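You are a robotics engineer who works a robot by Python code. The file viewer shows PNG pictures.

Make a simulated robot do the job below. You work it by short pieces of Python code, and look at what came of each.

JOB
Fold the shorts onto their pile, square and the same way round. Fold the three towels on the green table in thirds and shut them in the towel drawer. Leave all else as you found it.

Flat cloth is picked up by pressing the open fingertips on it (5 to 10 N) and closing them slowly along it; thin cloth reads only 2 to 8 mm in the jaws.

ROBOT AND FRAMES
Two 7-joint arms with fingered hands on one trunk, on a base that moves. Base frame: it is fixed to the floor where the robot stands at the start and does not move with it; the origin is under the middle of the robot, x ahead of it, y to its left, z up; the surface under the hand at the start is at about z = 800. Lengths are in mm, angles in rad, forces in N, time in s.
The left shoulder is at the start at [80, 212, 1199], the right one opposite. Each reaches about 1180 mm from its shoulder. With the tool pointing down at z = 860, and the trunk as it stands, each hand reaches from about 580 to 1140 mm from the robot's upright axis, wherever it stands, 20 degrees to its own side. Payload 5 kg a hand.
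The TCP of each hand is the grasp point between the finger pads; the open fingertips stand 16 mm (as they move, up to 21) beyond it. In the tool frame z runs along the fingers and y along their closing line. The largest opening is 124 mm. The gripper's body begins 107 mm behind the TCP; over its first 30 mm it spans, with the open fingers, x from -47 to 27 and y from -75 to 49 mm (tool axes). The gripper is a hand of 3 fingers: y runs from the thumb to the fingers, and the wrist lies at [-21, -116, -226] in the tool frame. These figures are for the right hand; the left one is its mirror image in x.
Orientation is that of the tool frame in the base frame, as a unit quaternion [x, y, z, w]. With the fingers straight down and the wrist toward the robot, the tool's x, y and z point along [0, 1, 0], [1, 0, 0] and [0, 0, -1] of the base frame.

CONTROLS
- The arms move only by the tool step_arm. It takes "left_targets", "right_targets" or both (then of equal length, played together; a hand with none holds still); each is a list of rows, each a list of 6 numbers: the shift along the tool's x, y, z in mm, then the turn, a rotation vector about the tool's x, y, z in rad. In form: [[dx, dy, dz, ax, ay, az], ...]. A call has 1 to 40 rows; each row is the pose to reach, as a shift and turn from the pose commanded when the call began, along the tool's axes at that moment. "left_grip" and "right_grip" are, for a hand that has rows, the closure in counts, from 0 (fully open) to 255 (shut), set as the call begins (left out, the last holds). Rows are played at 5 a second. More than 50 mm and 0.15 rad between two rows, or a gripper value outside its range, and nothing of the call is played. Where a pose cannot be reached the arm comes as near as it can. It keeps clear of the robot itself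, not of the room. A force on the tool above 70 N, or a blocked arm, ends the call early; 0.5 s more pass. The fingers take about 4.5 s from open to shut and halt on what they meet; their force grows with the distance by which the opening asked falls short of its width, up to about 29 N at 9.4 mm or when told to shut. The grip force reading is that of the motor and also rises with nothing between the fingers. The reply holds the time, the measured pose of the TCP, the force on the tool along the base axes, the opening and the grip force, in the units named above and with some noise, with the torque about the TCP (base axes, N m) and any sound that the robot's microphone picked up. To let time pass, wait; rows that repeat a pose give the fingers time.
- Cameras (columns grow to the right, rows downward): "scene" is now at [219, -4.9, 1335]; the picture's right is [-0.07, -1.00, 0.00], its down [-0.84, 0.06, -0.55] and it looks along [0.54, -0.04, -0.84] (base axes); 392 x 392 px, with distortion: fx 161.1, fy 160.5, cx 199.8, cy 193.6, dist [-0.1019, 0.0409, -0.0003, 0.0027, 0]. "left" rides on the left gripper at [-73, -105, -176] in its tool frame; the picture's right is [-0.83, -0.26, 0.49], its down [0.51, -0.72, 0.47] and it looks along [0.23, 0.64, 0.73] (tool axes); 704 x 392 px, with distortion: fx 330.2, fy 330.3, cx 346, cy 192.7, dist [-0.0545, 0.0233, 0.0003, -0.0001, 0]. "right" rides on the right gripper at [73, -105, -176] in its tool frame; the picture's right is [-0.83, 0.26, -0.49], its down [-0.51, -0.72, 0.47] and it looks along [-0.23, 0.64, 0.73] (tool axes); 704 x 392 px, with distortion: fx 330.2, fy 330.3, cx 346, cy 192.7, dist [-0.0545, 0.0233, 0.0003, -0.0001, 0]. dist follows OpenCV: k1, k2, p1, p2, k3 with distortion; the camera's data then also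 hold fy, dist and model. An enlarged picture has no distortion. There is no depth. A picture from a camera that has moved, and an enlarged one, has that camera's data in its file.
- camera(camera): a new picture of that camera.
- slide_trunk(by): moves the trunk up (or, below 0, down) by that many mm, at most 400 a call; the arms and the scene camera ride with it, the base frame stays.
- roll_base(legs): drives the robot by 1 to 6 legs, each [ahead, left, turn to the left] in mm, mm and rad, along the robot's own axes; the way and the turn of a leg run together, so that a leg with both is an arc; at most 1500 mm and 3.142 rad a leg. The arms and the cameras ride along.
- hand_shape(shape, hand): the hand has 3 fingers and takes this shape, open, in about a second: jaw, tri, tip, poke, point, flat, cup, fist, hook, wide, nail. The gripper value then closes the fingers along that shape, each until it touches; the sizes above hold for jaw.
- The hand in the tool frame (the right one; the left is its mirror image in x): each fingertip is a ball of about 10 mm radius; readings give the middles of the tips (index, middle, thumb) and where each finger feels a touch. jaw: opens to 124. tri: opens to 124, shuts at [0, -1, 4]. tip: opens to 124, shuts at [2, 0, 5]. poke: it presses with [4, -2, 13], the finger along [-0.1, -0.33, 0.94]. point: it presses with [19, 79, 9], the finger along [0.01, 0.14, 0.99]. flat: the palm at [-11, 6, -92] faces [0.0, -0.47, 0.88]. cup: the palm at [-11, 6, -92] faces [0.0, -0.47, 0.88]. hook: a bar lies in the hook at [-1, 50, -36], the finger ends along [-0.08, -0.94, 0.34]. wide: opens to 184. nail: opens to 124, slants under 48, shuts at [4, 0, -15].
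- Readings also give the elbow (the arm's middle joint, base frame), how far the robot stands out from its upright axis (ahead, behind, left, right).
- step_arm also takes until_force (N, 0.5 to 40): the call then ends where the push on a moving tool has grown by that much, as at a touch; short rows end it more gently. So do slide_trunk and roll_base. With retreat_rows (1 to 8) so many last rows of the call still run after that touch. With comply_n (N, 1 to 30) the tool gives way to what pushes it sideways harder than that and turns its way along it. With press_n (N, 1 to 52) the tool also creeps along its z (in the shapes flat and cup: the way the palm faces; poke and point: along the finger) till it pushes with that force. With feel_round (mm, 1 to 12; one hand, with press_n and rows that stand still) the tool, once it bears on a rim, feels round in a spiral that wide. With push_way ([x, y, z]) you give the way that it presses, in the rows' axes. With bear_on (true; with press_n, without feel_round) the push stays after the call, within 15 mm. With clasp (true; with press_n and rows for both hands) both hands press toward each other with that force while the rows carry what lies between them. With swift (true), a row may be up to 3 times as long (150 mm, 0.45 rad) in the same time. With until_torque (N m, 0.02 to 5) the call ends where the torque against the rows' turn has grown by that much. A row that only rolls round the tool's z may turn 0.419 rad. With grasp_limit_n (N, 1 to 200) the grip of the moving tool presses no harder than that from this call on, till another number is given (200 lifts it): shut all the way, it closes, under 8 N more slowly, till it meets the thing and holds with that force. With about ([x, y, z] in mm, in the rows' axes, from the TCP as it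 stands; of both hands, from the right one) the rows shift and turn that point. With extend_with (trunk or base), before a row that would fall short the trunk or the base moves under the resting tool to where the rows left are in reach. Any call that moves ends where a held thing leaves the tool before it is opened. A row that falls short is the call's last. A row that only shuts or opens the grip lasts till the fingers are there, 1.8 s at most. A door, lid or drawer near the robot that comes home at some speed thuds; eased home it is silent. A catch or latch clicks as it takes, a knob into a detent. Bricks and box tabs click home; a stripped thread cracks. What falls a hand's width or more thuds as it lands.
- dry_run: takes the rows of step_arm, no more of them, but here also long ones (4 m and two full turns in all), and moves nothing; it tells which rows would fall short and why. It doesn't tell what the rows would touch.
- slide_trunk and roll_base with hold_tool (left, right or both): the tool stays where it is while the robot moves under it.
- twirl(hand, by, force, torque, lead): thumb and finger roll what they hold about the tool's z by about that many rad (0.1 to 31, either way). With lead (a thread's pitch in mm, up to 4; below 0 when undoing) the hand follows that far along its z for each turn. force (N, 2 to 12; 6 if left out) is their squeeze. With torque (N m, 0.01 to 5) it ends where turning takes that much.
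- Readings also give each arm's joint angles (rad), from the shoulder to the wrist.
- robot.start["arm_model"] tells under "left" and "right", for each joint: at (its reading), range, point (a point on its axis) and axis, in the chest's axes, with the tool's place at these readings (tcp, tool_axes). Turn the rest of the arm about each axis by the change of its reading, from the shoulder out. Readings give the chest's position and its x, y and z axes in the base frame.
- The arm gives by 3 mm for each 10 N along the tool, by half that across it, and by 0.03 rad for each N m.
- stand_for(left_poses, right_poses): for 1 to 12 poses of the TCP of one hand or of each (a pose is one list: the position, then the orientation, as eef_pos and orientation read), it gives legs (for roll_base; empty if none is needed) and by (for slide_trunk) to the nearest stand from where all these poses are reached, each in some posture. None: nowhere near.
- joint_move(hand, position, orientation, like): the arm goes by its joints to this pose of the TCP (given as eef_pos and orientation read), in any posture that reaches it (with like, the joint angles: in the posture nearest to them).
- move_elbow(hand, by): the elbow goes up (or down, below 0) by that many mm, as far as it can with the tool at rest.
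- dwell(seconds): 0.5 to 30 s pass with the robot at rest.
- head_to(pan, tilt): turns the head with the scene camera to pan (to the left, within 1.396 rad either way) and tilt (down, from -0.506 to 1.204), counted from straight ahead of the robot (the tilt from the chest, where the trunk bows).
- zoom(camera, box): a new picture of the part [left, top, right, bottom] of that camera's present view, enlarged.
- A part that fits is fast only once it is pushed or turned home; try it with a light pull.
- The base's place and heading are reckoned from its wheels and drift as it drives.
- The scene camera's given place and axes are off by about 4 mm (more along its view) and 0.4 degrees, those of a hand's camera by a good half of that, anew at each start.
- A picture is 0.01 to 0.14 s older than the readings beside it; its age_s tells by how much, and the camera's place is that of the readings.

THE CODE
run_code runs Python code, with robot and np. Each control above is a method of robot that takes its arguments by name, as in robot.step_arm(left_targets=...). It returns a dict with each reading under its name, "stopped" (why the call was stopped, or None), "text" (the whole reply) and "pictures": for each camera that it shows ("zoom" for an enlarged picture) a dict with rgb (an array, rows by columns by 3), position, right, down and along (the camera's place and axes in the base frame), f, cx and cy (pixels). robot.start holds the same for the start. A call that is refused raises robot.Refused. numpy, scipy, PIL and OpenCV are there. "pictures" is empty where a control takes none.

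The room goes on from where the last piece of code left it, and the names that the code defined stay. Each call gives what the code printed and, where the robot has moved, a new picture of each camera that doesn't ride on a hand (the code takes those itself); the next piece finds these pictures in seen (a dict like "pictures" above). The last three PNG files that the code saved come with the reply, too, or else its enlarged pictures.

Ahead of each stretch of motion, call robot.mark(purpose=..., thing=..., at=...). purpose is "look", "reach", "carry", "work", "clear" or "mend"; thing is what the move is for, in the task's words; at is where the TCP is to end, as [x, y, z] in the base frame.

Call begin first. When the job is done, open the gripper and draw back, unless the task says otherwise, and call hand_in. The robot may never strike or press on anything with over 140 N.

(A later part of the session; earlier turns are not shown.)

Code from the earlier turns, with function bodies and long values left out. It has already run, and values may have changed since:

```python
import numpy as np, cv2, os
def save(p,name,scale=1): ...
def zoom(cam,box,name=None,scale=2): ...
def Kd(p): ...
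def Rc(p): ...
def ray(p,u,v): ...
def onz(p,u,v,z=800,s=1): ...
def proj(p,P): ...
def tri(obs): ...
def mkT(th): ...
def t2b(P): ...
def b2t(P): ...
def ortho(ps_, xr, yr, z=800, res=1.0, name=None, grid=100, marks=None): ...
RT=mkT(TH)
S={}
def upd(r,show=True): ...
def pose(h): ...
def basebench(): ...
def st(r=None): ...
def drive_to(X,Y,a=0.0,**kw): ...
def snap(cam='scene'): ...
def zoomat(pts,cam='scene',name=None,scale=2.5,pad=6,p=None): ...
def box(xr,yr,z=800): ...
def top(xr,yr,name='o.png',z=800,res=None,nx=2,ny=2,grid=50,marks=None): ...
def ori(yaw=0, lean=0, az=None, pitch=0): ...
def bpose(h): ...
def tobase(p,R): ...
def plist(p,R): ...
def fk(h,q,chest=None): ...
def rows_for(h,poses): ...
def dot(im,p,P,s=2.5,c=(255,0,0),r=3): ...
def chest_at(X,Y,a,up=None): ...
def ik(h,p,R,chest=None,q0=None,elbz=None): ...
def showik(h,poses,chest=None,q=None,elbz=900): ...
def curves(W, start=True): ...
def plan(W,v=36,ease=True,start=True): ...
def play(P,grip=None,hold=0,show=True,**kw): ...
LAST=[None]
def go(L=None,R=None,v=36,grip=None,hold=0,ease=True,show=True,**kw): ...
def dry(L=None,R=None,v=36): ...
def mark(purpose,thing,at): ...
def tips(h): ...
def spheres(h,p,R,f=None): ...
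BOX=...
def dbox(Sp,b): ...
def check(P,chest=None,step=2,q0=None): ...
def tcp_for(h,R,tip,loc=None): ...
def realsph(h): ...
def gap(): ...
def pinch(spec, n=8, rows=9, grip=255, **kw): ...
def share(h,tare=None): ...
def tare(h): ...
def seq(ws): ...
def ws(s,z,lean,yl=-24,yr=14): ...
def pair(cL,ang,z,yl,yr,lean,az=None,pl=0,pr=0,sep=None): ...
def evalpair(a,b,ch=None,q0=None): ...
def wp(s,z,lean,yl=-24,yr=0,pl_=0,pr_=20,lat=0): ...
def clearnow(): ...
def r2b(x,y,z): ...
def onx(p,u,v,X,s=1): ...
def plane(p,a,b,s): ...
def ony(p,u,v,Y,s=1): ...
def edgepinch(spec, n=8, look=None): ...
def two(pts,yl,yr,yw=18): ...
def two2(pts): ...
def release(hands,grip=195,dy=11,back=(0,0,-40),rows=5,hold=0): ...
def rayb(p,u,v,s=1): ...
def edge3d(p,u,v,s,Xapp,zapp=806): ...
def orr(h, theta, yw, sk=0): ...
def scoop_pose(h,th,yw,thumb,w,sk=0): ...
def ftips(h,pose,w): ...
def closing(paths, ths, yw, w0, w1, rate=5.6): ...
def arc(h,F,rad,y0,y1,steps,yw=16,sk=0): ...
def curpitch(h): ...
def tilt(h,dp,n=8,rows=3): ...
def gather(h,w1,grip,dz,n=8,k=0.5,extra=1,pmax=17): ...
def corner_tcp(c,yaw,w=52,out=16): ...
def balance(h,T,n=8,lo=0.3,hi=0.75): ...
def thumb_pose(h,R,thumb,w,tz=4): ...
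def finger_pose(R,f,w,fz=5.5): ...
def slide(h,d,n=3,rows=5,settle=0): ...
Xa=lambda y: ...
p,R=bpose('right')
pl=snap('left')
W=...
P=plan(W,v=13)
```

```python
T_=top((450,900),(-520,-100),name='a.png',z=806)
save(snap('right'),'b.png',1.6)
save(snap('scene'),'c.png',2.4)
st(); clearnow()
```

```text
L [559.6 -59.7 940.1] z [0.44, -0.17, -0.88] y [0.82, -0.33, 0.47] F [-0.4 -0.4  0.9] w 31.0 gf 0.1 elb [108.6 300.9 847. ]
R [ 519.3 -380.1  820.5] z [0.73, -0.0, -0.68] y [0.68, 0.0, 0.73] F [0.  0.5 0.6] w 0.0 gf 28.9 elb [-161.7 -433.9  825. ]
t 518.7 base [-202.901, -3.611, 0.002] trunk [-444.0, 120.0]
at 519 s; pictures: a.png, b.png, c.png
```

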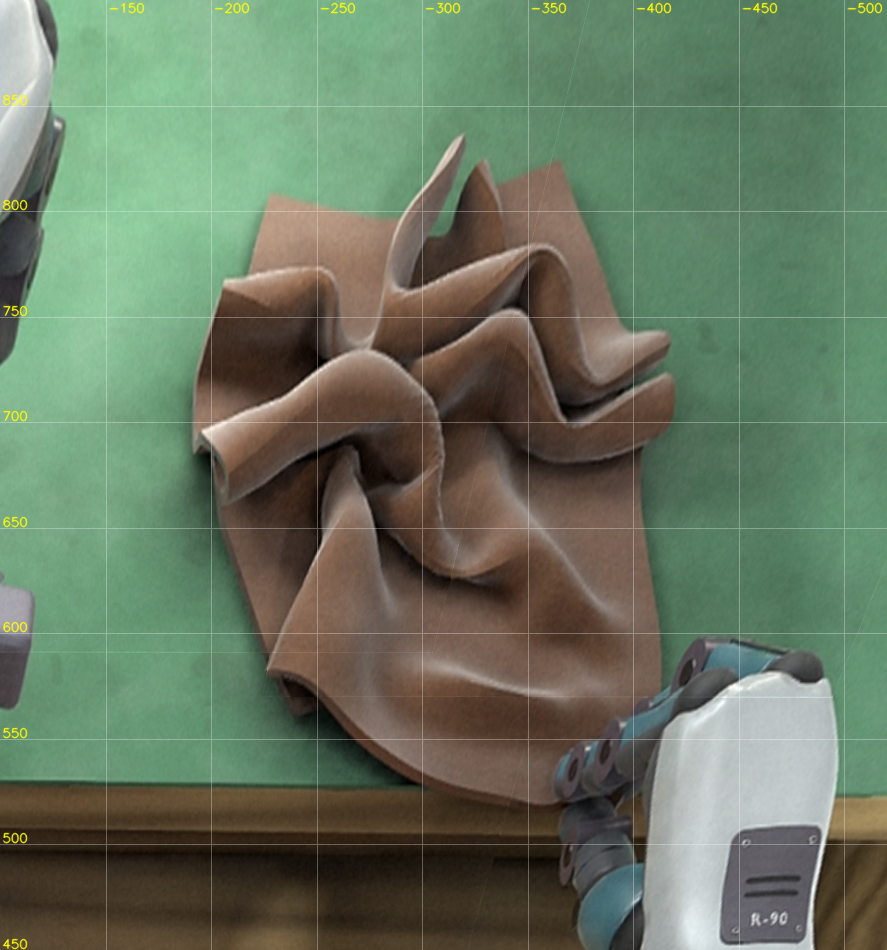

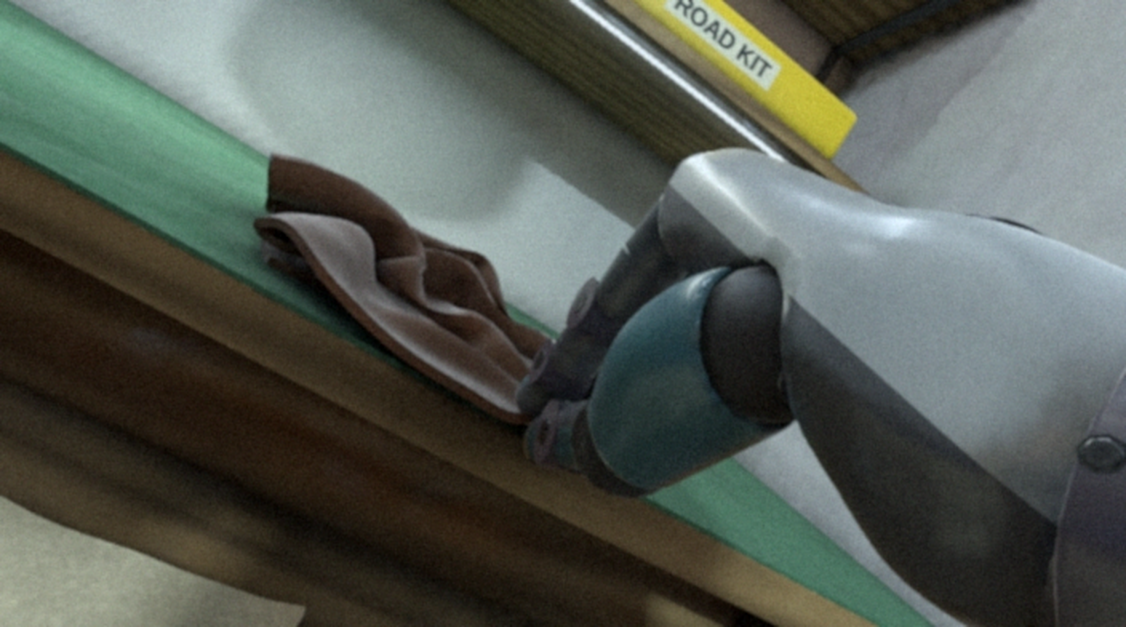

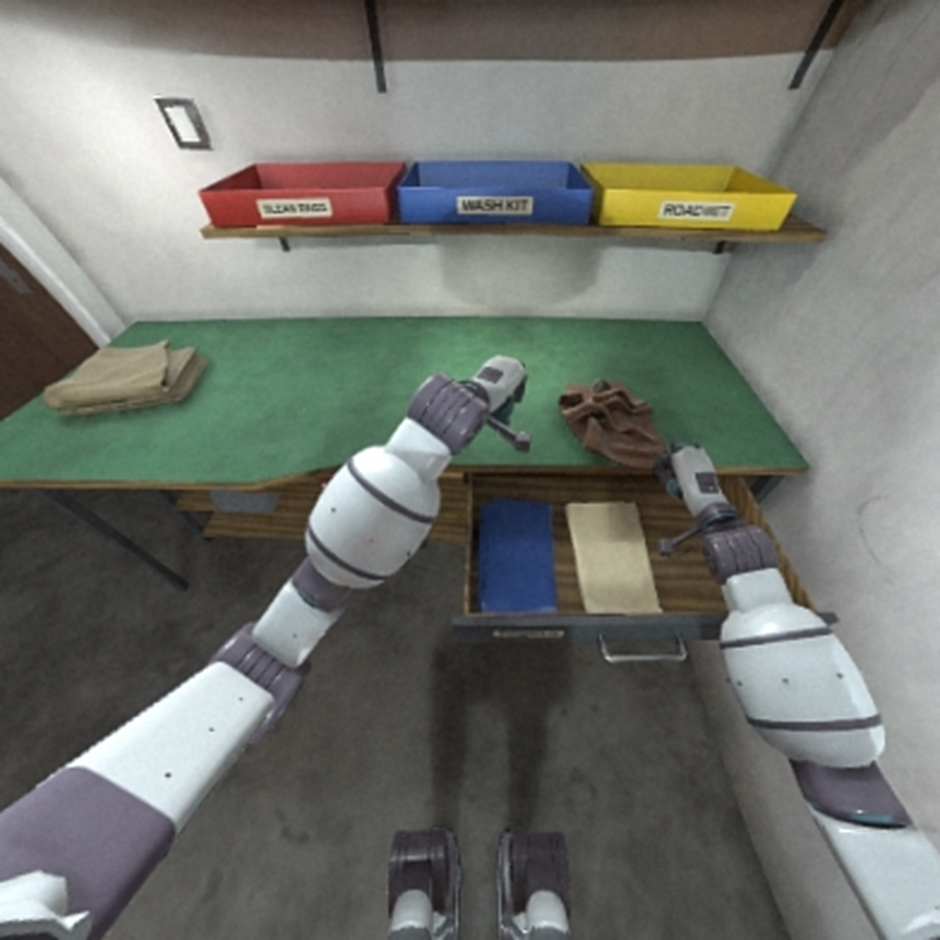

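```python
pr=zoom('right',[250,170,430,300],'a.png',1.6)
pl=snap('left'); save(pl,'b.png',1.6)
W=[(np.array([524,-392,834.]),orr('right',47,0)),(np.array([535,-435,848.]),orr('right',47,0,-4))]
P=plan({'right':W},v=16); check(P); print(dry(R=W))
```

```text
right ik err 0.0 margin 0.56 end elbow [-144.6 -450.4  833.2]
   ('right', 'table') (33, 'row', 5, 'sph', 11)
   ('right', 'drawerfront') (44, 'row', 0, 'sph', 18)
dry 2 rows: every row is in reach
True
at 519 s; pictures: scene, a.png, b.png
```

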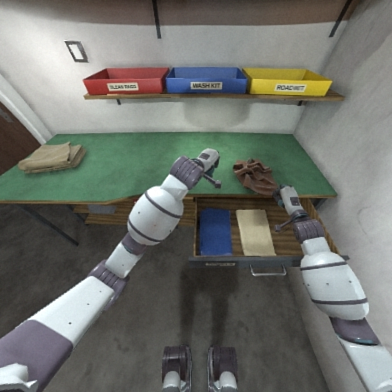

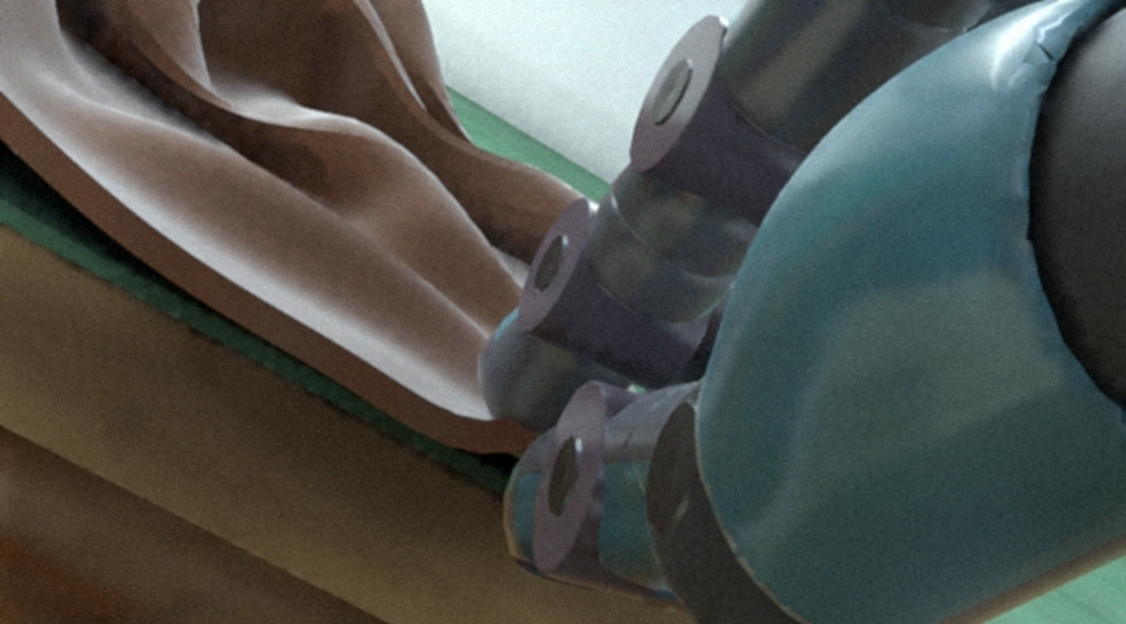

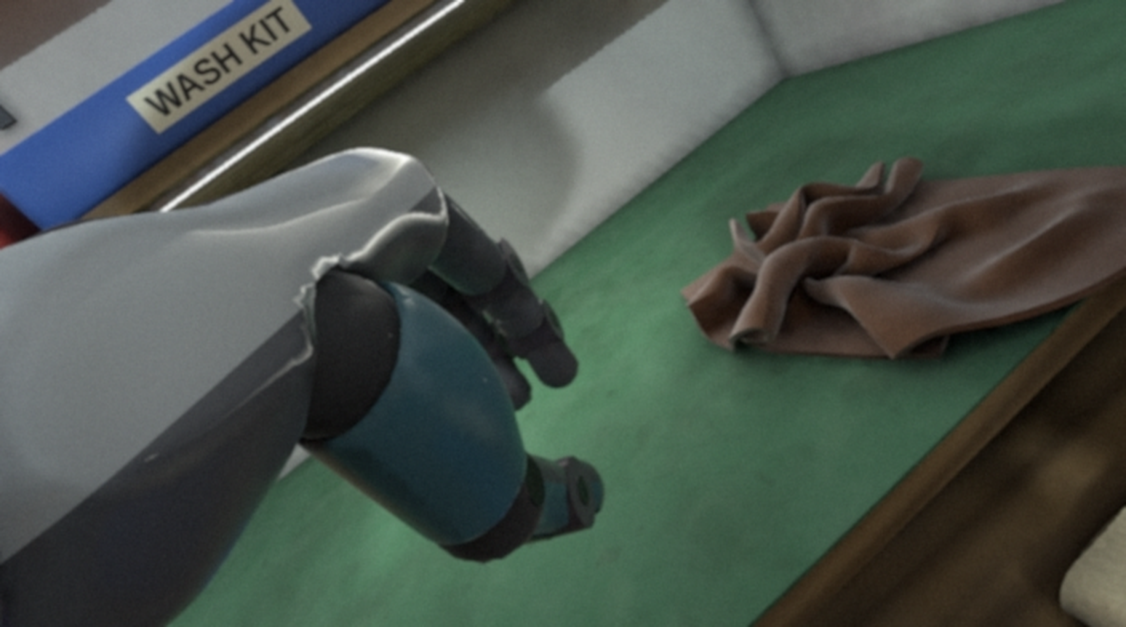

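```python
W=[(np.array([519,-390,834.]),orr('right',47,0)),(np.array([512,-425,843.]),orr('right',47,0,-2)),(np.array([503,-468,846.]),orr('right',47,0,-4))]
P=plan({'right':W},v=16); check(P)
if dry(R=W):
    mark('work','brown towel',[503,-468,846]); play(P)
    T_=top((430,880),(-560,-120),name='a.png',z=806)
    save(snap('right'),'b.png',1.6); save(snap('left'),'c.png',1.6); print(clearnow())
```

```text
right ik err 0.0 margin 0.55 end elbow [-180.2 -476.4  851.5]
   ('right', 'table') (37, 'row', 0, 'sph', 11)
   ('right', 'drawerfront') (46, 'row', 0, 'sph', 18)
dry 3 rows: every row is in reach
  > right joints allow a turn about the tool's z of: [3.665, -1.047]
  > stops so far: 1
L [559.6 -59.7 940. ] z [0.44, -0.17, -0.88] y [0.82, -0.33, 0.47] F [-0.5 -0.3  0.5] w 31.0 gf 0.1 elb [108.6 300.9 847. ]
R [ 502.7 -467.7  845.5] z [0.73, -0.05, -0.68] y [0.68, -0.05, 0.73] F [0.  1.  0.5] w 0.0 gf 28.5 elb [-181.5 -474.6  849.9]
t 521.0 base [-202.901, -3.611, 0.002] trunk [-444.0, 120.0]
{'l-table': (124, 11), 'r-table': (58, 11), 'r-drawerfront': (72, 17), 'r-handle': (127, 18), 'r-drawerR': (109, 1), 'r-drawerfloor': (126, 11), 'r-drawerfront2': (92, 17)}
at 521 s; pictures: scene, a.png, b.png, c.png
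```

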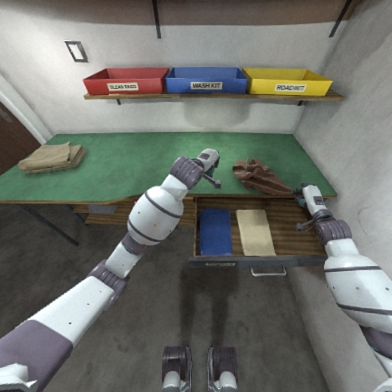

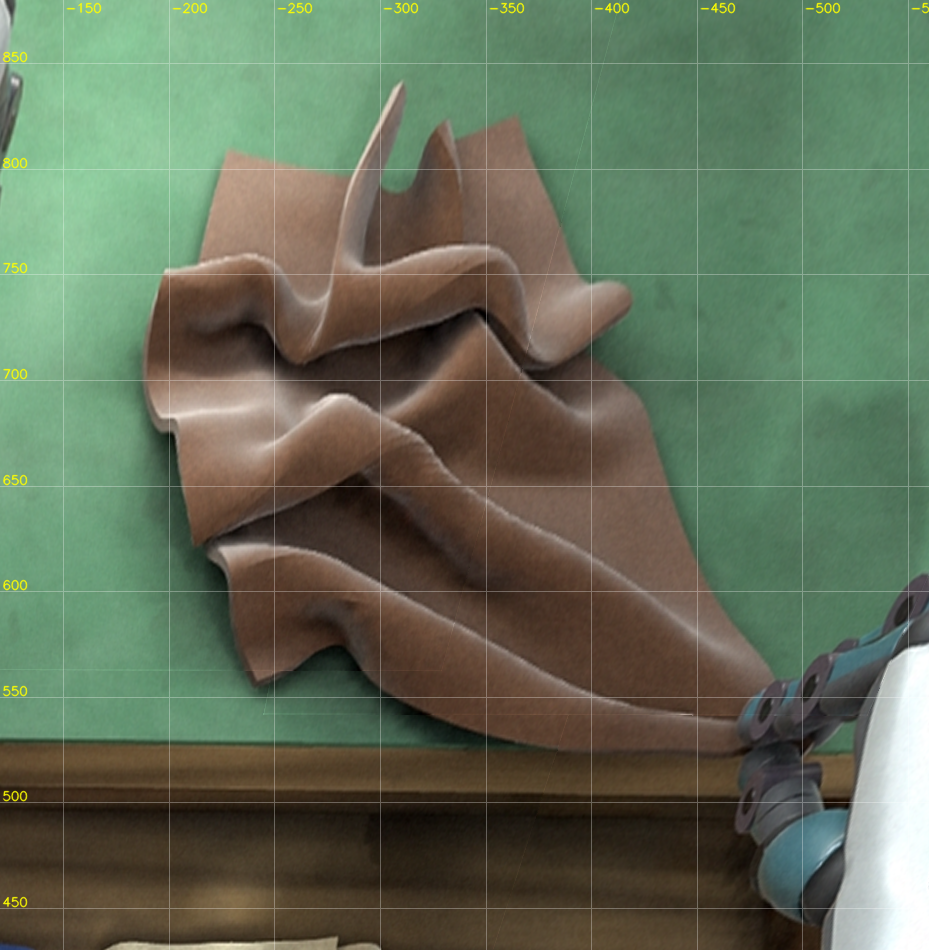

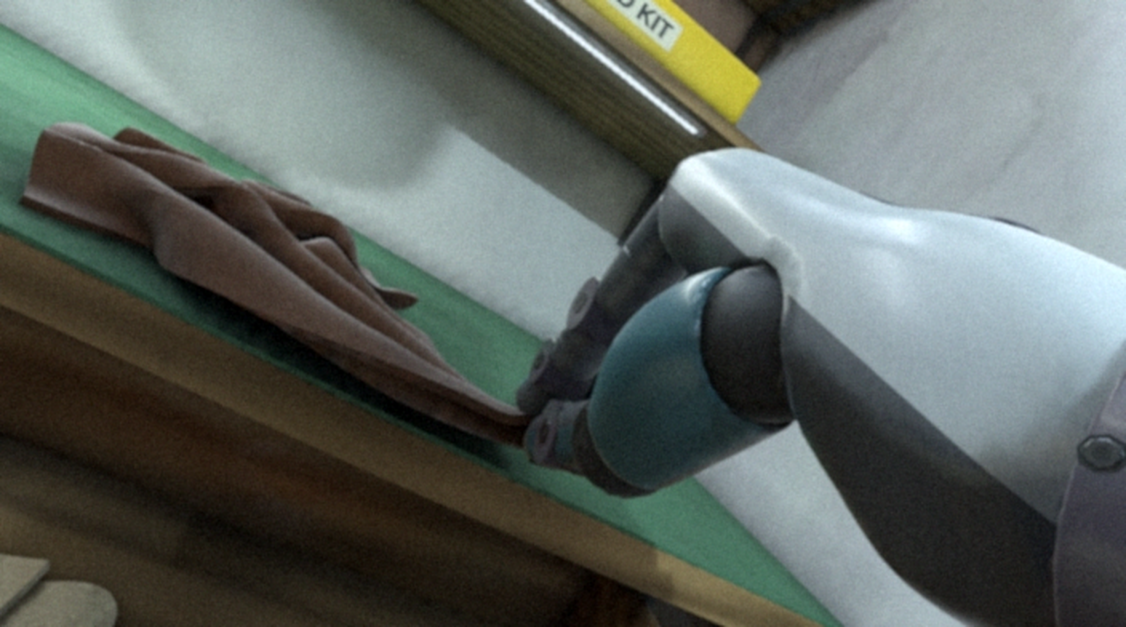

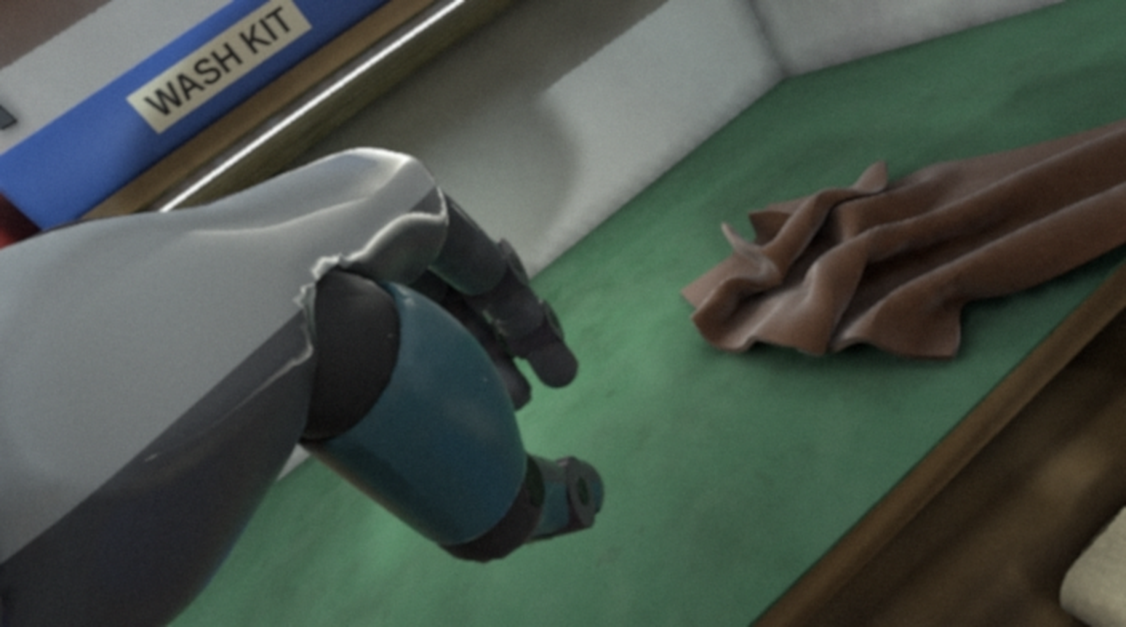

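```python
B_=box((530,640),(-320,-200),810)
zs=zoomat(B_,'scene','a.png',2.4)
zl=zoomat(B_,'left','b.png',1.6)
zr=zoom('right',[0,60,180,200],'c.png',1.6)
print(zs['rgb'].shape,zl['rgb'].shape,zr['rgb'].shape)
```

```text
(392, 392, 3) (390, 704, 3) (390, 704, 3)
at 521 s; pictures: a.png, b.png, c.png
```

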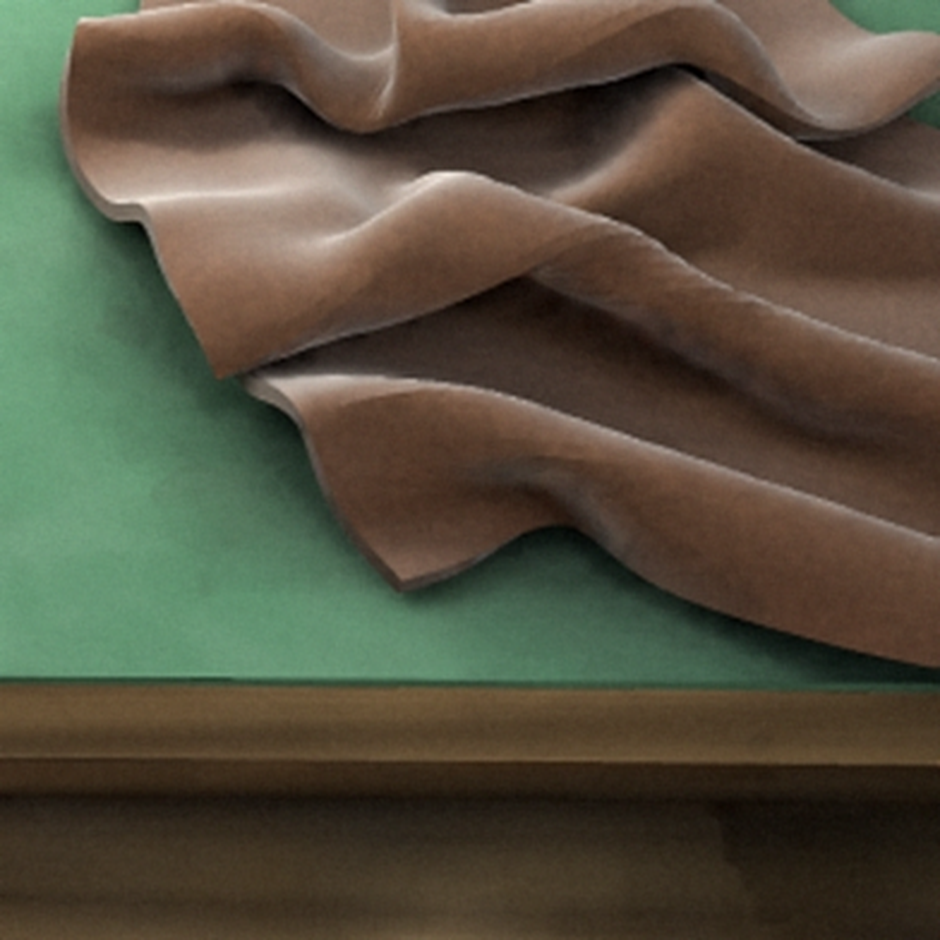

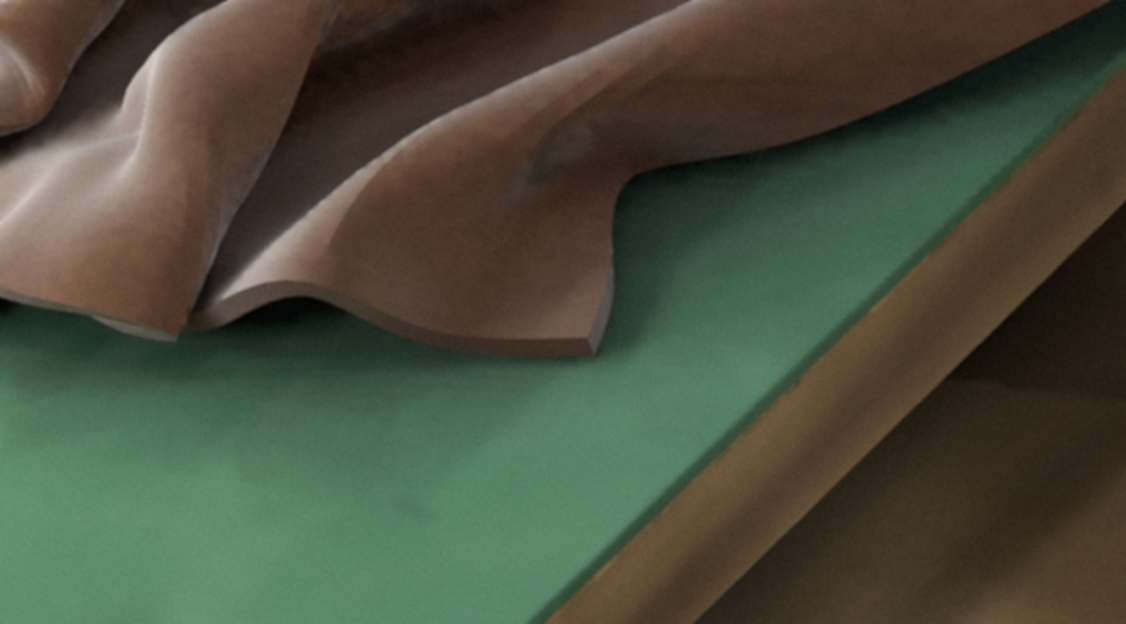

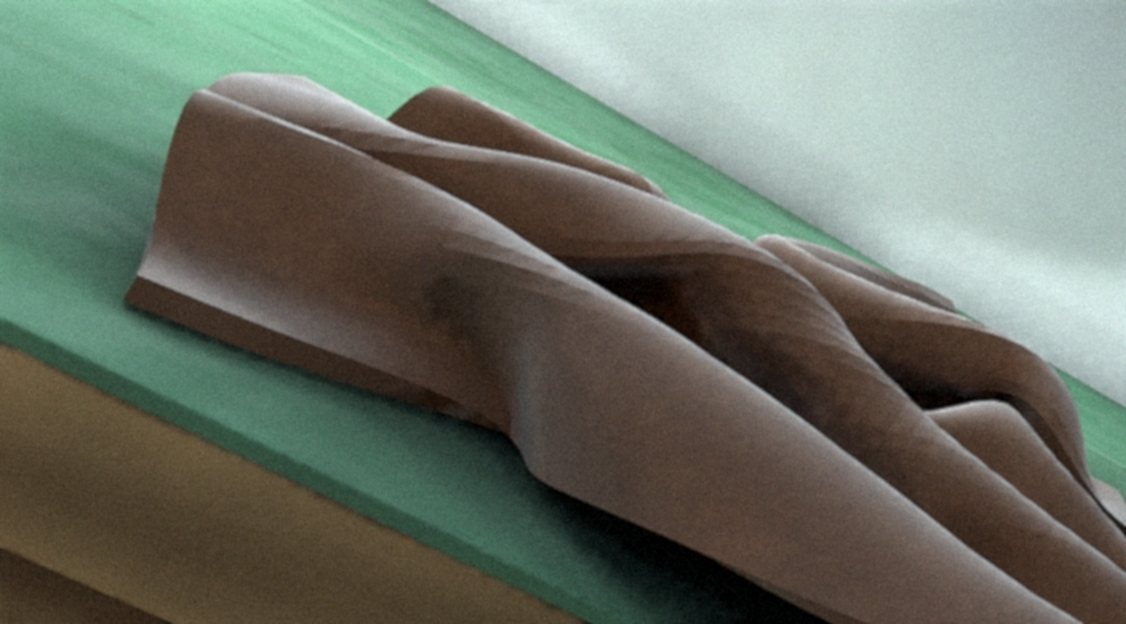

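```python
for nm,obs in {'corner top':[(zs,401,582,2.4),(zl,589,339,1.6),(zr,138,277,1.6)],
 'corner top sl':[(zs,401,582,2.4),(zl,589,339,1.6)],
 'corner top lr':[(zl,589,339,1.6),(zr,138,277,1.6)],
 'corner bot':[(zs,402,591,2.4),(zl,594,355,1.6),(zr,126,302,1.6)],
 'arch top':[(zs,293,402,2.4),(zl,290,283,1.6),(zr,197,92,1.6)],
 'notch':[(zs,560,527,2.4),(zl,624,180,1.6),(zr,508,430,1.6)],
 'pleat tip':[(zs,222,377,2.4),(zl,177,337,1.6)]}.items():
    X,e=tri(obs); print(nm,b2t(X),e)
print('edge',b2t(onz(zs,402,682,804,2.4)),b2t(onz(zl,800,370,804,1.6)))
for k in BOX: print(k,BOX[k])
print(S['left_fingertips'],S['right_fingertips'])
print(tips('right'))
```

```text
corner top [ 559.1 -245.6  808.7] [5.3, 2.5, 3.1]
corner top sl [ 546.4 -236.4  821.7] [2.7, 2.7]
corner top lr [ 559.4 -248.   810.2] [0.5, 0.5]
corner bot [ 559.5 -246.1  804.8] [4.6, 2.1, 2.7]
arch top [ 592.7 -223.2  829.9] [4.5, 2.4, 2.3]
notch [ 579.  -286.1  806.7] [6.5, 2.6, 4.1]
pleat tip [ 597.5 -203.8  832.3] [2.2, 2.2]
edge [ 530.  -236.7  804. ] [ 534.2 -257.7  804. ]
shelf ([880, -700, 1137], [1170, 607, 1225])
upshelf ([870, -760, 1475], [1170, 1210, 1560])
wall ([1166, -2000, 0], [1400, 3000, 3000])
rwall ([-2000, -1200, 0], [1400, -730, 3000])
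table ([530, -730, 740], [1170, 1190, 803])
table2 ([475, 400, 740], [1170, 1190, 803])
drawerfront ([205, -600, 680], [227, 45, 783])
handle ([163, -360, 705], [212, -205, 725])
drawerL ([230, 14, 680], [540, 30, 768])
drawerR ([230, -588, 680], [540, -572, 768])
drawerfloor ([230, -588, 670], [590, 30, 693])
drawerfront2 ([226, -588, 680], [237, 30, 767])
[[-8.4, 25.4, 4.7], [15.4, 25.9, 4.5], [0.1, -27.0, 3.8]] [[8.4, 5.0, 5.7], [-15.5, 5.2, 4.4], [-1.6, -10.1, 4.5]]
[[ 510.9 -459.9  845.3]
 [ 508.4 -483.7  846.3]
 [ 499.  -469.1  835. ]]
at 521 s; pictures: none, as the robot has not moved
```

```python
def ony(p,u,v,Y,s=1):
    o,r=rayb(p,u,v,s); return o+r*(Y-o[1])/r[1]
sil={'s':(zs,2.4,[(293,376),(350,375),(400,378),(450,384),(500,395),(550,412),(600,430),(700,463)]),
     'l':(zl,1.6,[(240,268),(280,235),(330,195),(380,157),(430,124),(500,90),(600,45),(700,0)]),
     'r':(zr,1.6,[(205,91),(280,118),(360,153),(450,203),(550,263),(650,320),(750,385)])}
for Y in (-235,-250,-265,-280):
    print('Y',Y)
    for k,(p,s,pts) in sil.items():
        Q=np.array([ony(p,u,v,Y,s) for u,v in pts]); 
        print('  ',k,[(int(a),int(c)) for a,b,c in Q if 540<a<680 and 790<c<880])
```

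```text
Y -235
   s [(637, 790), (603, 824), (575, 850), (549, 873)]
   l [(618, 818), (602, 832), (585, 846), (571, 859), (558, 868), (544, 878)]
   r [(576, 835), (595, 833), (619, 830), (656, 823)]
Y -250
   s [(612, 814), (584, 839), (558, 861)]
   l [(639, 798), (622, 813), (604, 829), (588, 842), (575, 853), (559, 863), (540, 875)]
   r [(548, 840), (565, 839), (587, 836), (620, 829), (670, 819)]
Y -265
   s [(619, 805), (592, 828), (566, 849), (541, 868)]
   l [(642, 795), (623, 812), (606, 826), (591, 838), (574, 849), (553, 862)]
   r [(555, 842), (584, 836), (628, 827)]
Y -280
   s [(625, 796), (597, 817), (572, 837)]
   l [(641, 794), (623, 810), (607, 822), (589, 834), (567, 848), (548, 860)]
   r [(548, 843), (586, 835), (641, 824)]
at 521 s; pictures: none, as the robot has not moved
```

```python
def fpose(h,R,f,w):
    s=1 if h=='left' else -1
    return (np.array(f,float)-R.apply([3.5*s,w/2+10,4.6]),R)
for yaw in (-14,-20,-26):
    R=ori(yaw,pitch=35); q=fpose('left',R,(581,-253,817),72)
    print(yaw,ftips('left',q,72).tolist()); showik('left',[q,fpose('left',R,(540,-245,817),72),(np.array([519,-245,820.]),ori(yaw,pitch=47))])
R=ori(-18,pitch=35)
WL=[(np.array([548,-150,905.]),ori(-20,pitch=31)),(np.array([538,-228,855.]),R),fpose('left',R,(580,-253,848),72)]
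pR=bpose('right')
P=plan({'left':WL,'right':[pR]*3},v=36); check(P); print(dry(L=WL))
for p in P['left']: print(ftips('left',p,72).tolist())
zoom('right',[250,170,430,300],'a.png',1.6);
```

```text
-14 [[578.0, -265.0, 817.0], [585.0, -241.0, 816.0], [507.0, -238.0, 765.0]]
l [541.0, -247.0, 794.0] err 0.0 minmargin 0.52 j2 q [1.09, 0.12, -1.19, 1.61, -0.48, -1.07, 1.19] elb [158.0, 235.0, 870.0] wr [329.0, -172.0, 913.0]
l [500.0, -239.0, 794.0] err 0.0 minmargin 0.59 j2 q [1.16, 0.19, -1.35, 1.71, -0.46, -1.19, 1.32] elb [179.0, 265.0, 891.0] wr [288.0, -164.0, 913.0]
l [519.0, -245.0, 820.0] err 0.0 minmargin 0.59 j2 q [1.19, 0.19, -1.41, 1.67, -0.69, -1.16, 1.48] elb [187.0, 266.0, 898.0] wr [288.0, -165.0, 889.0]
-20 [[577.0, -265.0, 817.0], [586.0, -242.0, 816.0], [509.0, -230.0, 765.0]]
l [542.0, -242.0, 794.0] err 0.0 minmargin 0.56 j2 q [1.08, 0.16, -1.16, 1.64, -0.41, -0.96, 1.11] elb [154.0, 255.0, 869.0] wr [339.0, -146.0, 913.0]
l [501.0, -234.0, 794.0] err 0.0 minmargin 0.64 j2 q [1.15, 0.24, -1.32, 1.74, -0.41, -1.07, 1.25] elb [174.0, 287.0, 891.0] wr [298.0, -138.0, 913.0]
l [519.0, -245.0, 820.0] err 0.0 minmargin 0.64 j2 q [1.17, 0.23, -1.38, 1.69, -0.68, -1.02, 1.46] elb [181.0, 286.0, 897.0] wr [297.0, -141.0, 889.0]
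-26 [[576.0, -264.0, 817.0], [587.0, -242.0, 816.0], [511.0, -223.0, 765.0]]
l [543.0, -238.0, 794.0] err 0.0 minmargin 0.60 j2 q [1.06, 0.2, -1.12, 1.65, -0.32, -0.83, 1.01] elb [149.0, 271.0, 868.0] wr [351.0, -121.0, 913.0]
l [502.0, -230.0, 794.0] err 0.0 minmargin 0.68 j2 q [1.13, 0.27, -1.28, 1.75, -0.36, -0.93, 1.17] elb [168.0, 306.0, 890.0] wr [310.0, -113.0, 913.0]
l [519.0, -245.0, 820.0] err 0.0 minmargin 0.67 j2 q [1.16, 0.27, -1.34, 1.71, -0.66, -0.87, 1.42] elb [174.0, 303.0, 895.0] wr [309.0, -119.0, 889.0]
left ik err 0.0 margin 0.34 end elbow [ 46.9 155.3 809.3]
right ik err 0.0 margin 0.57 end elbow [-180.7 -474.4  850.3]
   ('left', 'drawerfront') (24, 'row', 7, 'sph', 18)
   ('left', 'table') (19, 'row', 7, 'sph', 11)
   ('left', 'drawerL') (49, 'row', 7, 'sph', 18)
   ('left', 'drawerfront2') (40, 'row', 7, 'sph', 18)
   ('right', 'table') (58, 'row', 0, 'sph', 11)
   arms apart 87
dry 8 rows: every row is in reach
True
[[594.0, -102.0, 952.0], [603.0, -79.0, 951.0], [522.0, -63.0, 909.0]]
[[590.0, -133.0, 942.0], [599.0, -110.0, 941.0], [518.0, -96.0, 897.0]]
[[586.0, -163.0, 929.0], [595.0, -140.0, 928.0], [514.0, -127.0, 883.0]]
[[581.0, -193.0, 915.0], [590.0, -169.0, 914.0], [510.0, -158.0, 867.0]]
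[[577.0, -223.0, 899.0], [585.0, -199.0, 898.0], [506.0, -189.0, 849.0]]
[[574.0, -247.0, 880.0], [582.0, -224.0, 879.0], [504.0, -215.0, 828.0]]
[[575.0, -260.0, 859.0], [583.0, -237.0, 858.0], [506.0, -228.0, 807.0]]
[[576.0, -265.0, 848.0], [585.0, -241.0, 847.0], [507.0, -233.0, 796.0]]
at 521 s; pictures: scene, a.png
```

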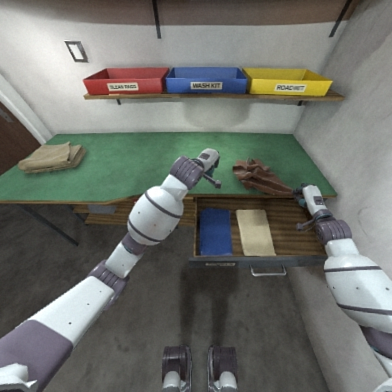

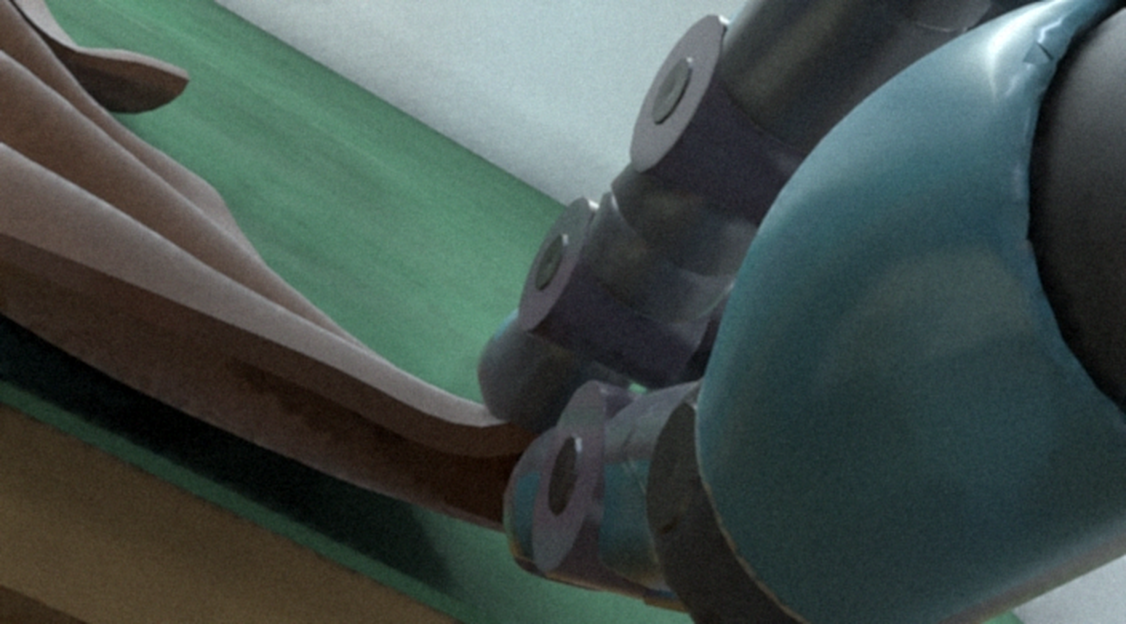

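```python
c0=b2t(S['chest position']); C0=RT.T@np.array(S['chest axes']).T
def seq(th0,th1,yaw,w=72):
    R0_=ori(yaw,pitch=th0); R1=ori(yaw,pitch=th1)
    return [(np.array([548,-150,915.]),ori(-20,pitch=28)),fpose('left',R0_,(580,-253,848),w),fpose('left',R0_,(581,-253,817),w),fpose('left',R0_,(540,-245,817),w),(np.array([519,-245,820.]),R1)]
for dz in (0,50):
  for th0,th1 in ((35,45),(25,38),(20,32)):
    print('--- dz',dz,th0,th1)
    P=plan({'left':seq(th0,th1,-18)},v=25); check(P,chest=(c0+[0,0,dz],C0),step=1)
```

```text
--- dz 0 35 45
left ik err 0.0 margin 0.35 end elbow [  0.8 162.9 792.2]
   ('left', 'drawerfront') (-8, 'row', 15, 'sph', 18)
   ('left', 'table') (13, 'row', 10, 'sph', 11)
   ('left', 'drawerL') (25, 'row', 15, 'sph', 18)
   ('left', 'drawerfront2') (15, 'row', 15, 'sph', 18)
--- dz 0 25 38
left ik err 0.0 margin 0.34 end elbow [ 31.3 170.1 801.7]
   ('left', 'table') (17, 'row', 9, 'sph', 11)
   ('left', 'drawerfront') (11, 'row', 15, 'sph', 18)
   ('left', 'drawerfront2') (29, 'row', 15, 'sph', 18)
   ('left', 'drawerL') (37, 'row', 15, 'sph', 18)
--- dz 0 20 32
left ik err 0.0 margin 0.32 end elbow [ 52.  167.7 810.1]
   ('left', 'table') (23, 'row', 9, 'sph', 11)
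   ('left', 'drawerfront') (28, 'row', 15, 'sph', 18)
   ('left', 'drawerfront2') (45, 'row', 15, 'sph', 18)
   ('left', 'drawerL') (52, 'row', 15, 'sph', 18)
--- dz 50 35 45
left ik err 0.0 margin 0.31 end elbow [-30.2 143.3 836.6]
   ('left', 'table') (13, 'row', 10, 'sph', 11)
   ('left', 'drawerfront') (12, 'row', 15, 'sph', 18)
   ('left', 'drawerfront2') (36, 'row', 15, 'sph', 18)
   ('left', 'drawerL') (47, 'row', 15, 'sph', 18)
--- dz 50 25 38
left ik err 0.0 margin 0.33 end elbow [  3.6 158.6 843.5]
   ('left', 'table') (17, 'row', 9, 'sph', 11)
   ('left', 'drawerfront') (28, 'row', 15, 'sph', 18)
   ('left', 'drawerfront2') (47, 'row', 15, 'sph', 18)
   ('left', 'drawerL') (56, 'row', 15, 'sph', 18)
--- dz 50 20 32
left ik err 0.0 margin 0.32 end elbow [ 26.  160.2 850.8]
   ('left', 'table') (23, 'row', 9, 'sph', 11)
   ('left', 'drawerfront') (44, 'row', 15, 'sph', 18)
at 521 s; pictures: none, as the robot has not moved
```

```python
mark('reach','brown towel',[541,-243,805])
upd(robot.slide_trunk(by=50,hold_tool='both'))
print(clearnow(), S['chest position'],S['chest axes'])
for th0,th1 in ((30,42),(25,38)):
    P=plan({'left':seq(th0,th1,-18)},v=25); check(P,step=1)
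```

```text
> stops so far: 1
L [559.2 -59.6 939.3] z [0.44, -0.17, -0.88] y [0.82, -0.33, 0.47] F [-0.2  0.1  0.6] w 31.0 gf 0.0 elb [ 78.8 310.3 898.1]
R [ 503.  -467.8  844.7] z [0.73, -0.05, -0.69] y [0.68, -0.05, 0.73] F [0.3 1.2 0.6] w 0.0 gf 29.3 elb [-183.7 -458.2  894. ]
t 522.6 base [-202.901, -3.611, 0.0] trunk [-494.0, 70.0]
{'l-table': (124, 11), 'r-table': (58, 11), 'r-drawerfront': (79, 17), 'r-drawerR': (108, 1), 'r-drawerfloor': (126, 11), 'r-drawerfront2': (94, 14)} [-154.4, -72.6, 1313.1] [[0.8529, 0.3878, -0.3495], [-0.4139, 0.9103, 0.0001], [0.3181, 0.1446, 0.937]]
left ik err 0.0 margin 0.33 end elbow [-17.2 151.4 849.3]
   ('left', 'table') (16, 'row', 9, 'sph', 11)
   ('left', 'drawerfront') (22, 'row', 15, 'sph', 18)
   ('left', 'drawerfront2') (44, 'row', 15, 'sph', 18)
   ('left', 'drawerL') (54, 'row', 15, 'sph', 18)
left ik err 0.0 margin 0.33 end elbow [  0.8 158.5 854.1]
   ('left', 'table') (17, 'row', 9, 'sph', 11)
   ('left', 'drawerfront') (32, 'row', 15, 'sph', 18)
   ('left', 'drawerfront2') (52, 'row', 15, 'sph', 18)
   ('left', 'drawerL') (60, 'row', 15, 'sph', 18)
at 523 s; pictures: scene
```

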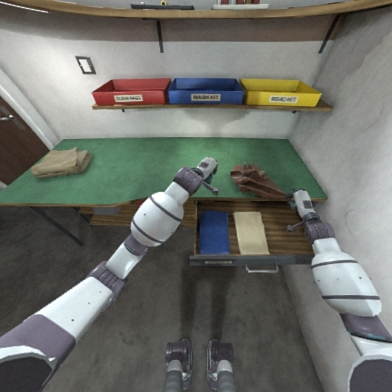

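```python
RL=ori(-18,pitch=27)
WL=[(np.array([550,-150,912.]),ori(-20,pitch=28)),(np.array([540,-225,862.]),RL),fpose('left',RL,(579,-253,850),72)]
P=plan({'left':WL},v=36); check(P)
if dry(L=WL):
    mark('reach','brown towel',fpose('left',RL,(581,-253,817),72)[0]); play(P,grip=105)
    print(tips('left'),clearnow())
    B_=box((520,640),(-320,-190),810)
    zl=zoomat(B_,'left','b.png',1.6); zs=zoomat(B_,'scene','a.png',2.4); zr=zoom('right',[0,0,260,200],'c.png',1.6)
```

```text
left ik err 0.0 margin 0.33 end elbow [ 51.6 152.4 875.3]
   ('left', 'table') (31, 'row', 7, 'sph', 11)
dry 8 rows: every row is in reach
  > left joints allow a turn about the tool's z of: [4.189, -2.443]
  > stops so far: 1
L [ 536.6 -243.3  833.7] z [0.43, -0.14, -0.89] y [0.85, -0.28, 0.46] F [-0.1 -0.4  0.3] w 70.7 gf 0.0 elb [ 79.2 180.4 886. ]
R [ 503.3 -467.8  845.5] z [0.73, -0.05, -0.69] y [0.68, -0.05, 0.73] F [-0.3  0.9  0.4] w 0.0 gf 28.5 elb [-183.7 -458.2  894. ]
t 524.6 base [-202.901, -3.611, 0.002] trunk [-494.0, 70.0]
[[ 574.4 -265.2  849.8]
 [ 582.9 -241.4  850.1]
 [ 498.2 -230.8  808.7]] {'l-table': (31, 11), 'l-drawerfront': (78, 18), 'l-drawerL': (97, 18), 'l-drawerfloor': (126, 0), 'l-drawerfront2': (93, 18), 'r-table': (58, 11), 'r-drawerfront': (80, 17), 'r-drawerR': (108, 1), 'r-drawerfloor': (127, 11), 'r-drawerfront2': (94, 14)}
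at 525 s; pictures: scene, b.png, a.png, c.png
```

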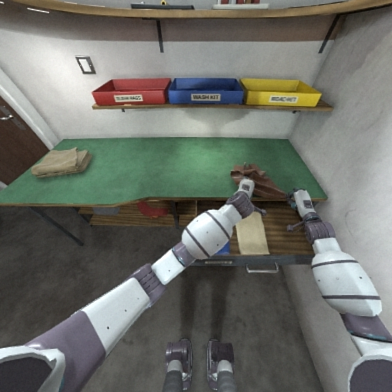

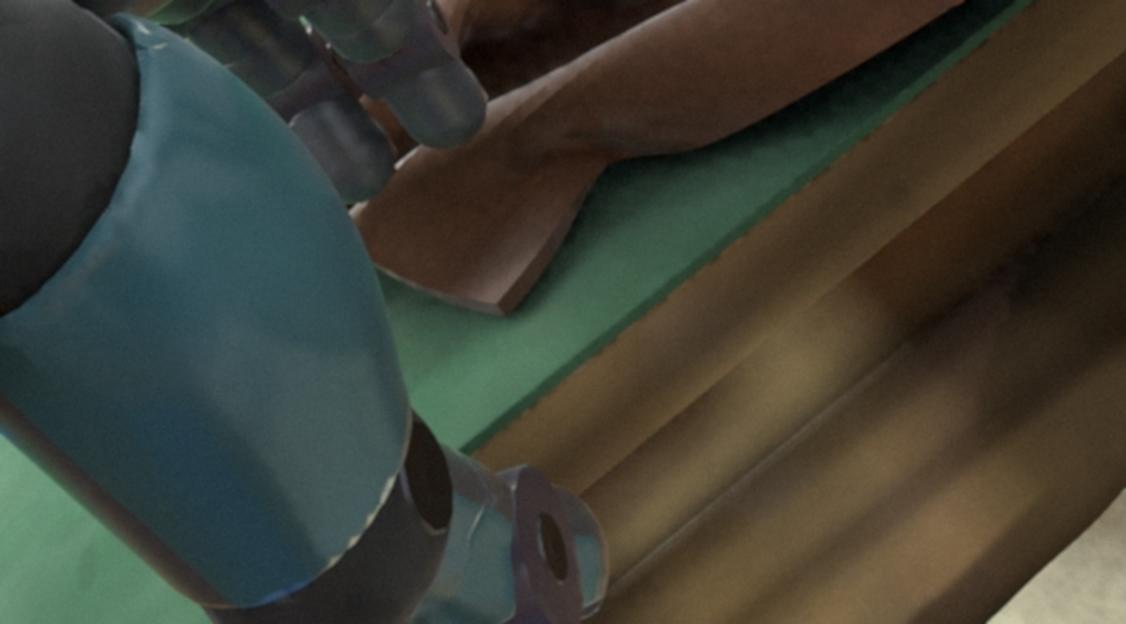

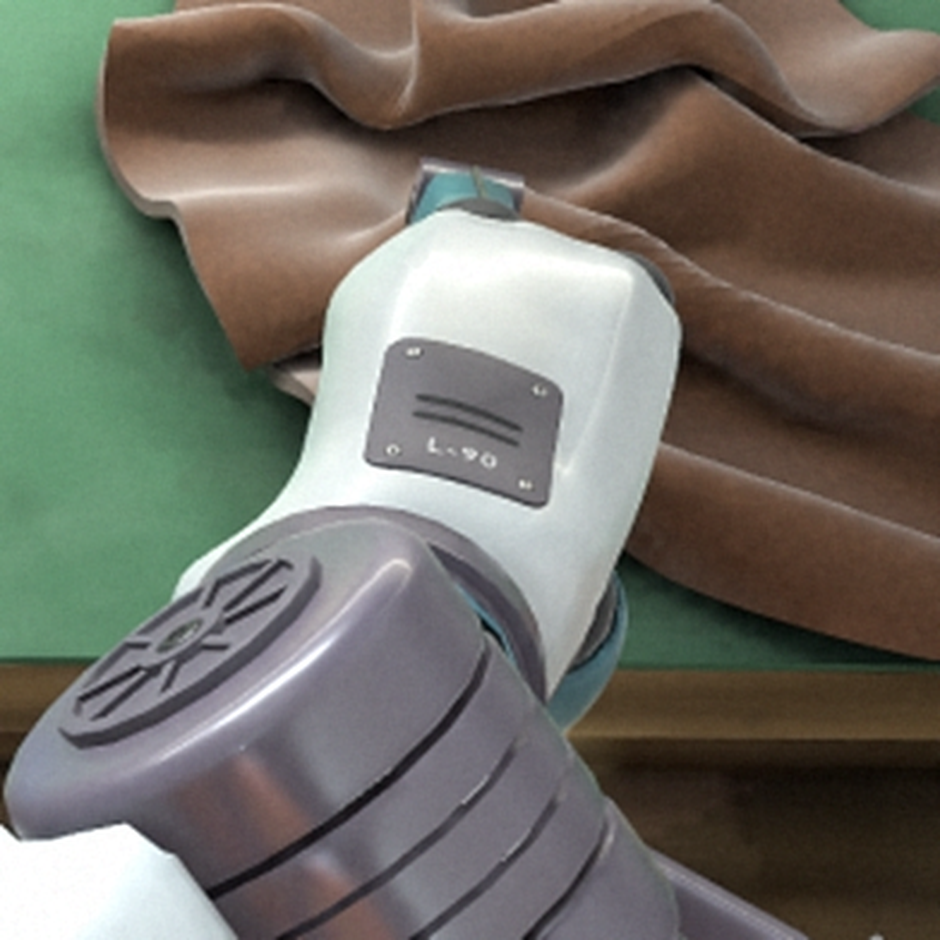

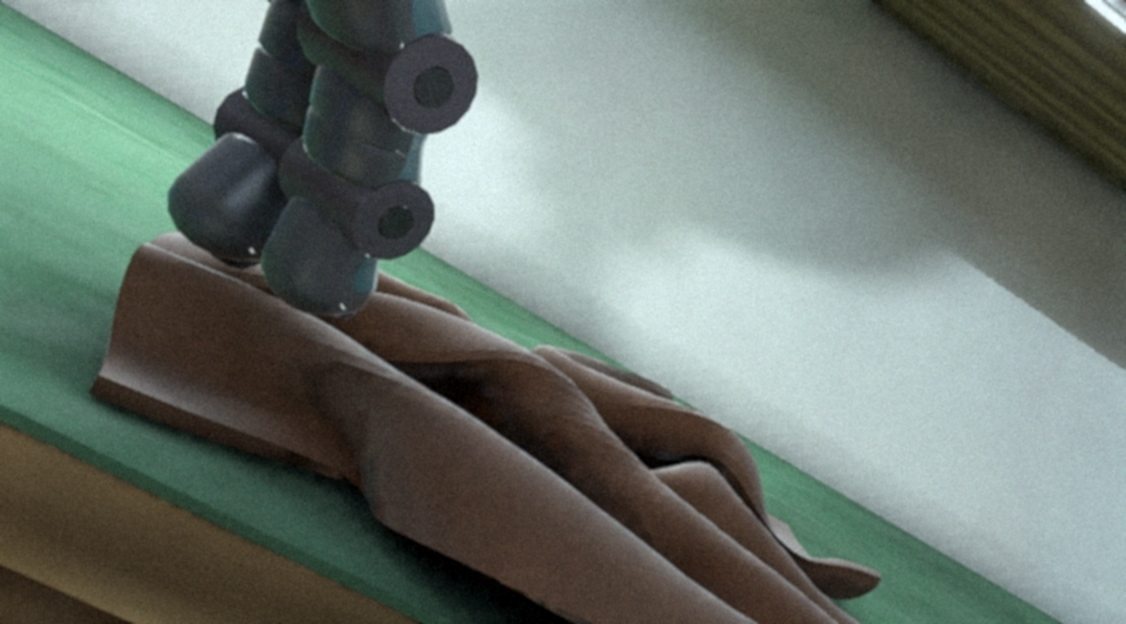

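```python
WL=[fpose('left',RL,(582,-252,835),71),fpose('left',RL,(583,-252,819),71)]
P=plan({'left':WL},v=11); check(P)
TL=tare('left')
mark('work','brown towel',fpose('left',RL,(541,-243,817),71)[0])
play(P,show=False); slide('left',[0,0,0],n=6,rows=3)
print(tips('left'),clearnow())
zl=zoomat(B_,'left','b.png',1.6); zr=zoom('right',[0,0,260,200],'c.png',1.6)
```

```text
left ik err 0.0 margin 0.40 end elbow [ 73.9 179.5 883.3]
   ('left', 'table') (13, 'row', 2, 'sph', 11)
   ('left', 'drawerfront') (58, 'row', 2, 'sph', 18)
  > left joints allow a turn about the tool's z of: [4.189, -2.443]
  > stops so far: 1
L [ 540.6 -241.9  801.9] z [0.44, -0.15, -0.89] y [0.84, -0.28, 0.46] F [-0.6  0.5  4. ] w 74.1 gf 0.1 elb [ 69.8 179.3 881.1]
R [ 502.9 -467.6  845.7] z [0.73, -0.05, -0.69] y [0.68, -0.05, 0.73] F [0.1 0.9 0.2] w 0.0 gf 29.5 elb [-183.7 -458.2  894. ]
t 526.8 base [-202.901, -3.611, 0.002] trunk [-494.0, 70.0]
[[ 579.  -264.2  818.7]
 [ 587.4 -241.3  818.8]
 [ 502.3 -229.5  776.6]] {'l-table': (14, 11), 'l-drawerfront': (56, 18), 'l-drawerL': (76, 18), 'l-drawerfloor': (94, 0), 'l-drawerfront2': (71, 18), 'r-table': (58, 11), 'r-drawerfront': (81, 14), 'r-drawerR': (109, 1), 'r-drawerfloor': (127, 11), 'r-drawerfront2': (94, 14)}
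at 527 s; pictures: scene, b.png, c.png
```

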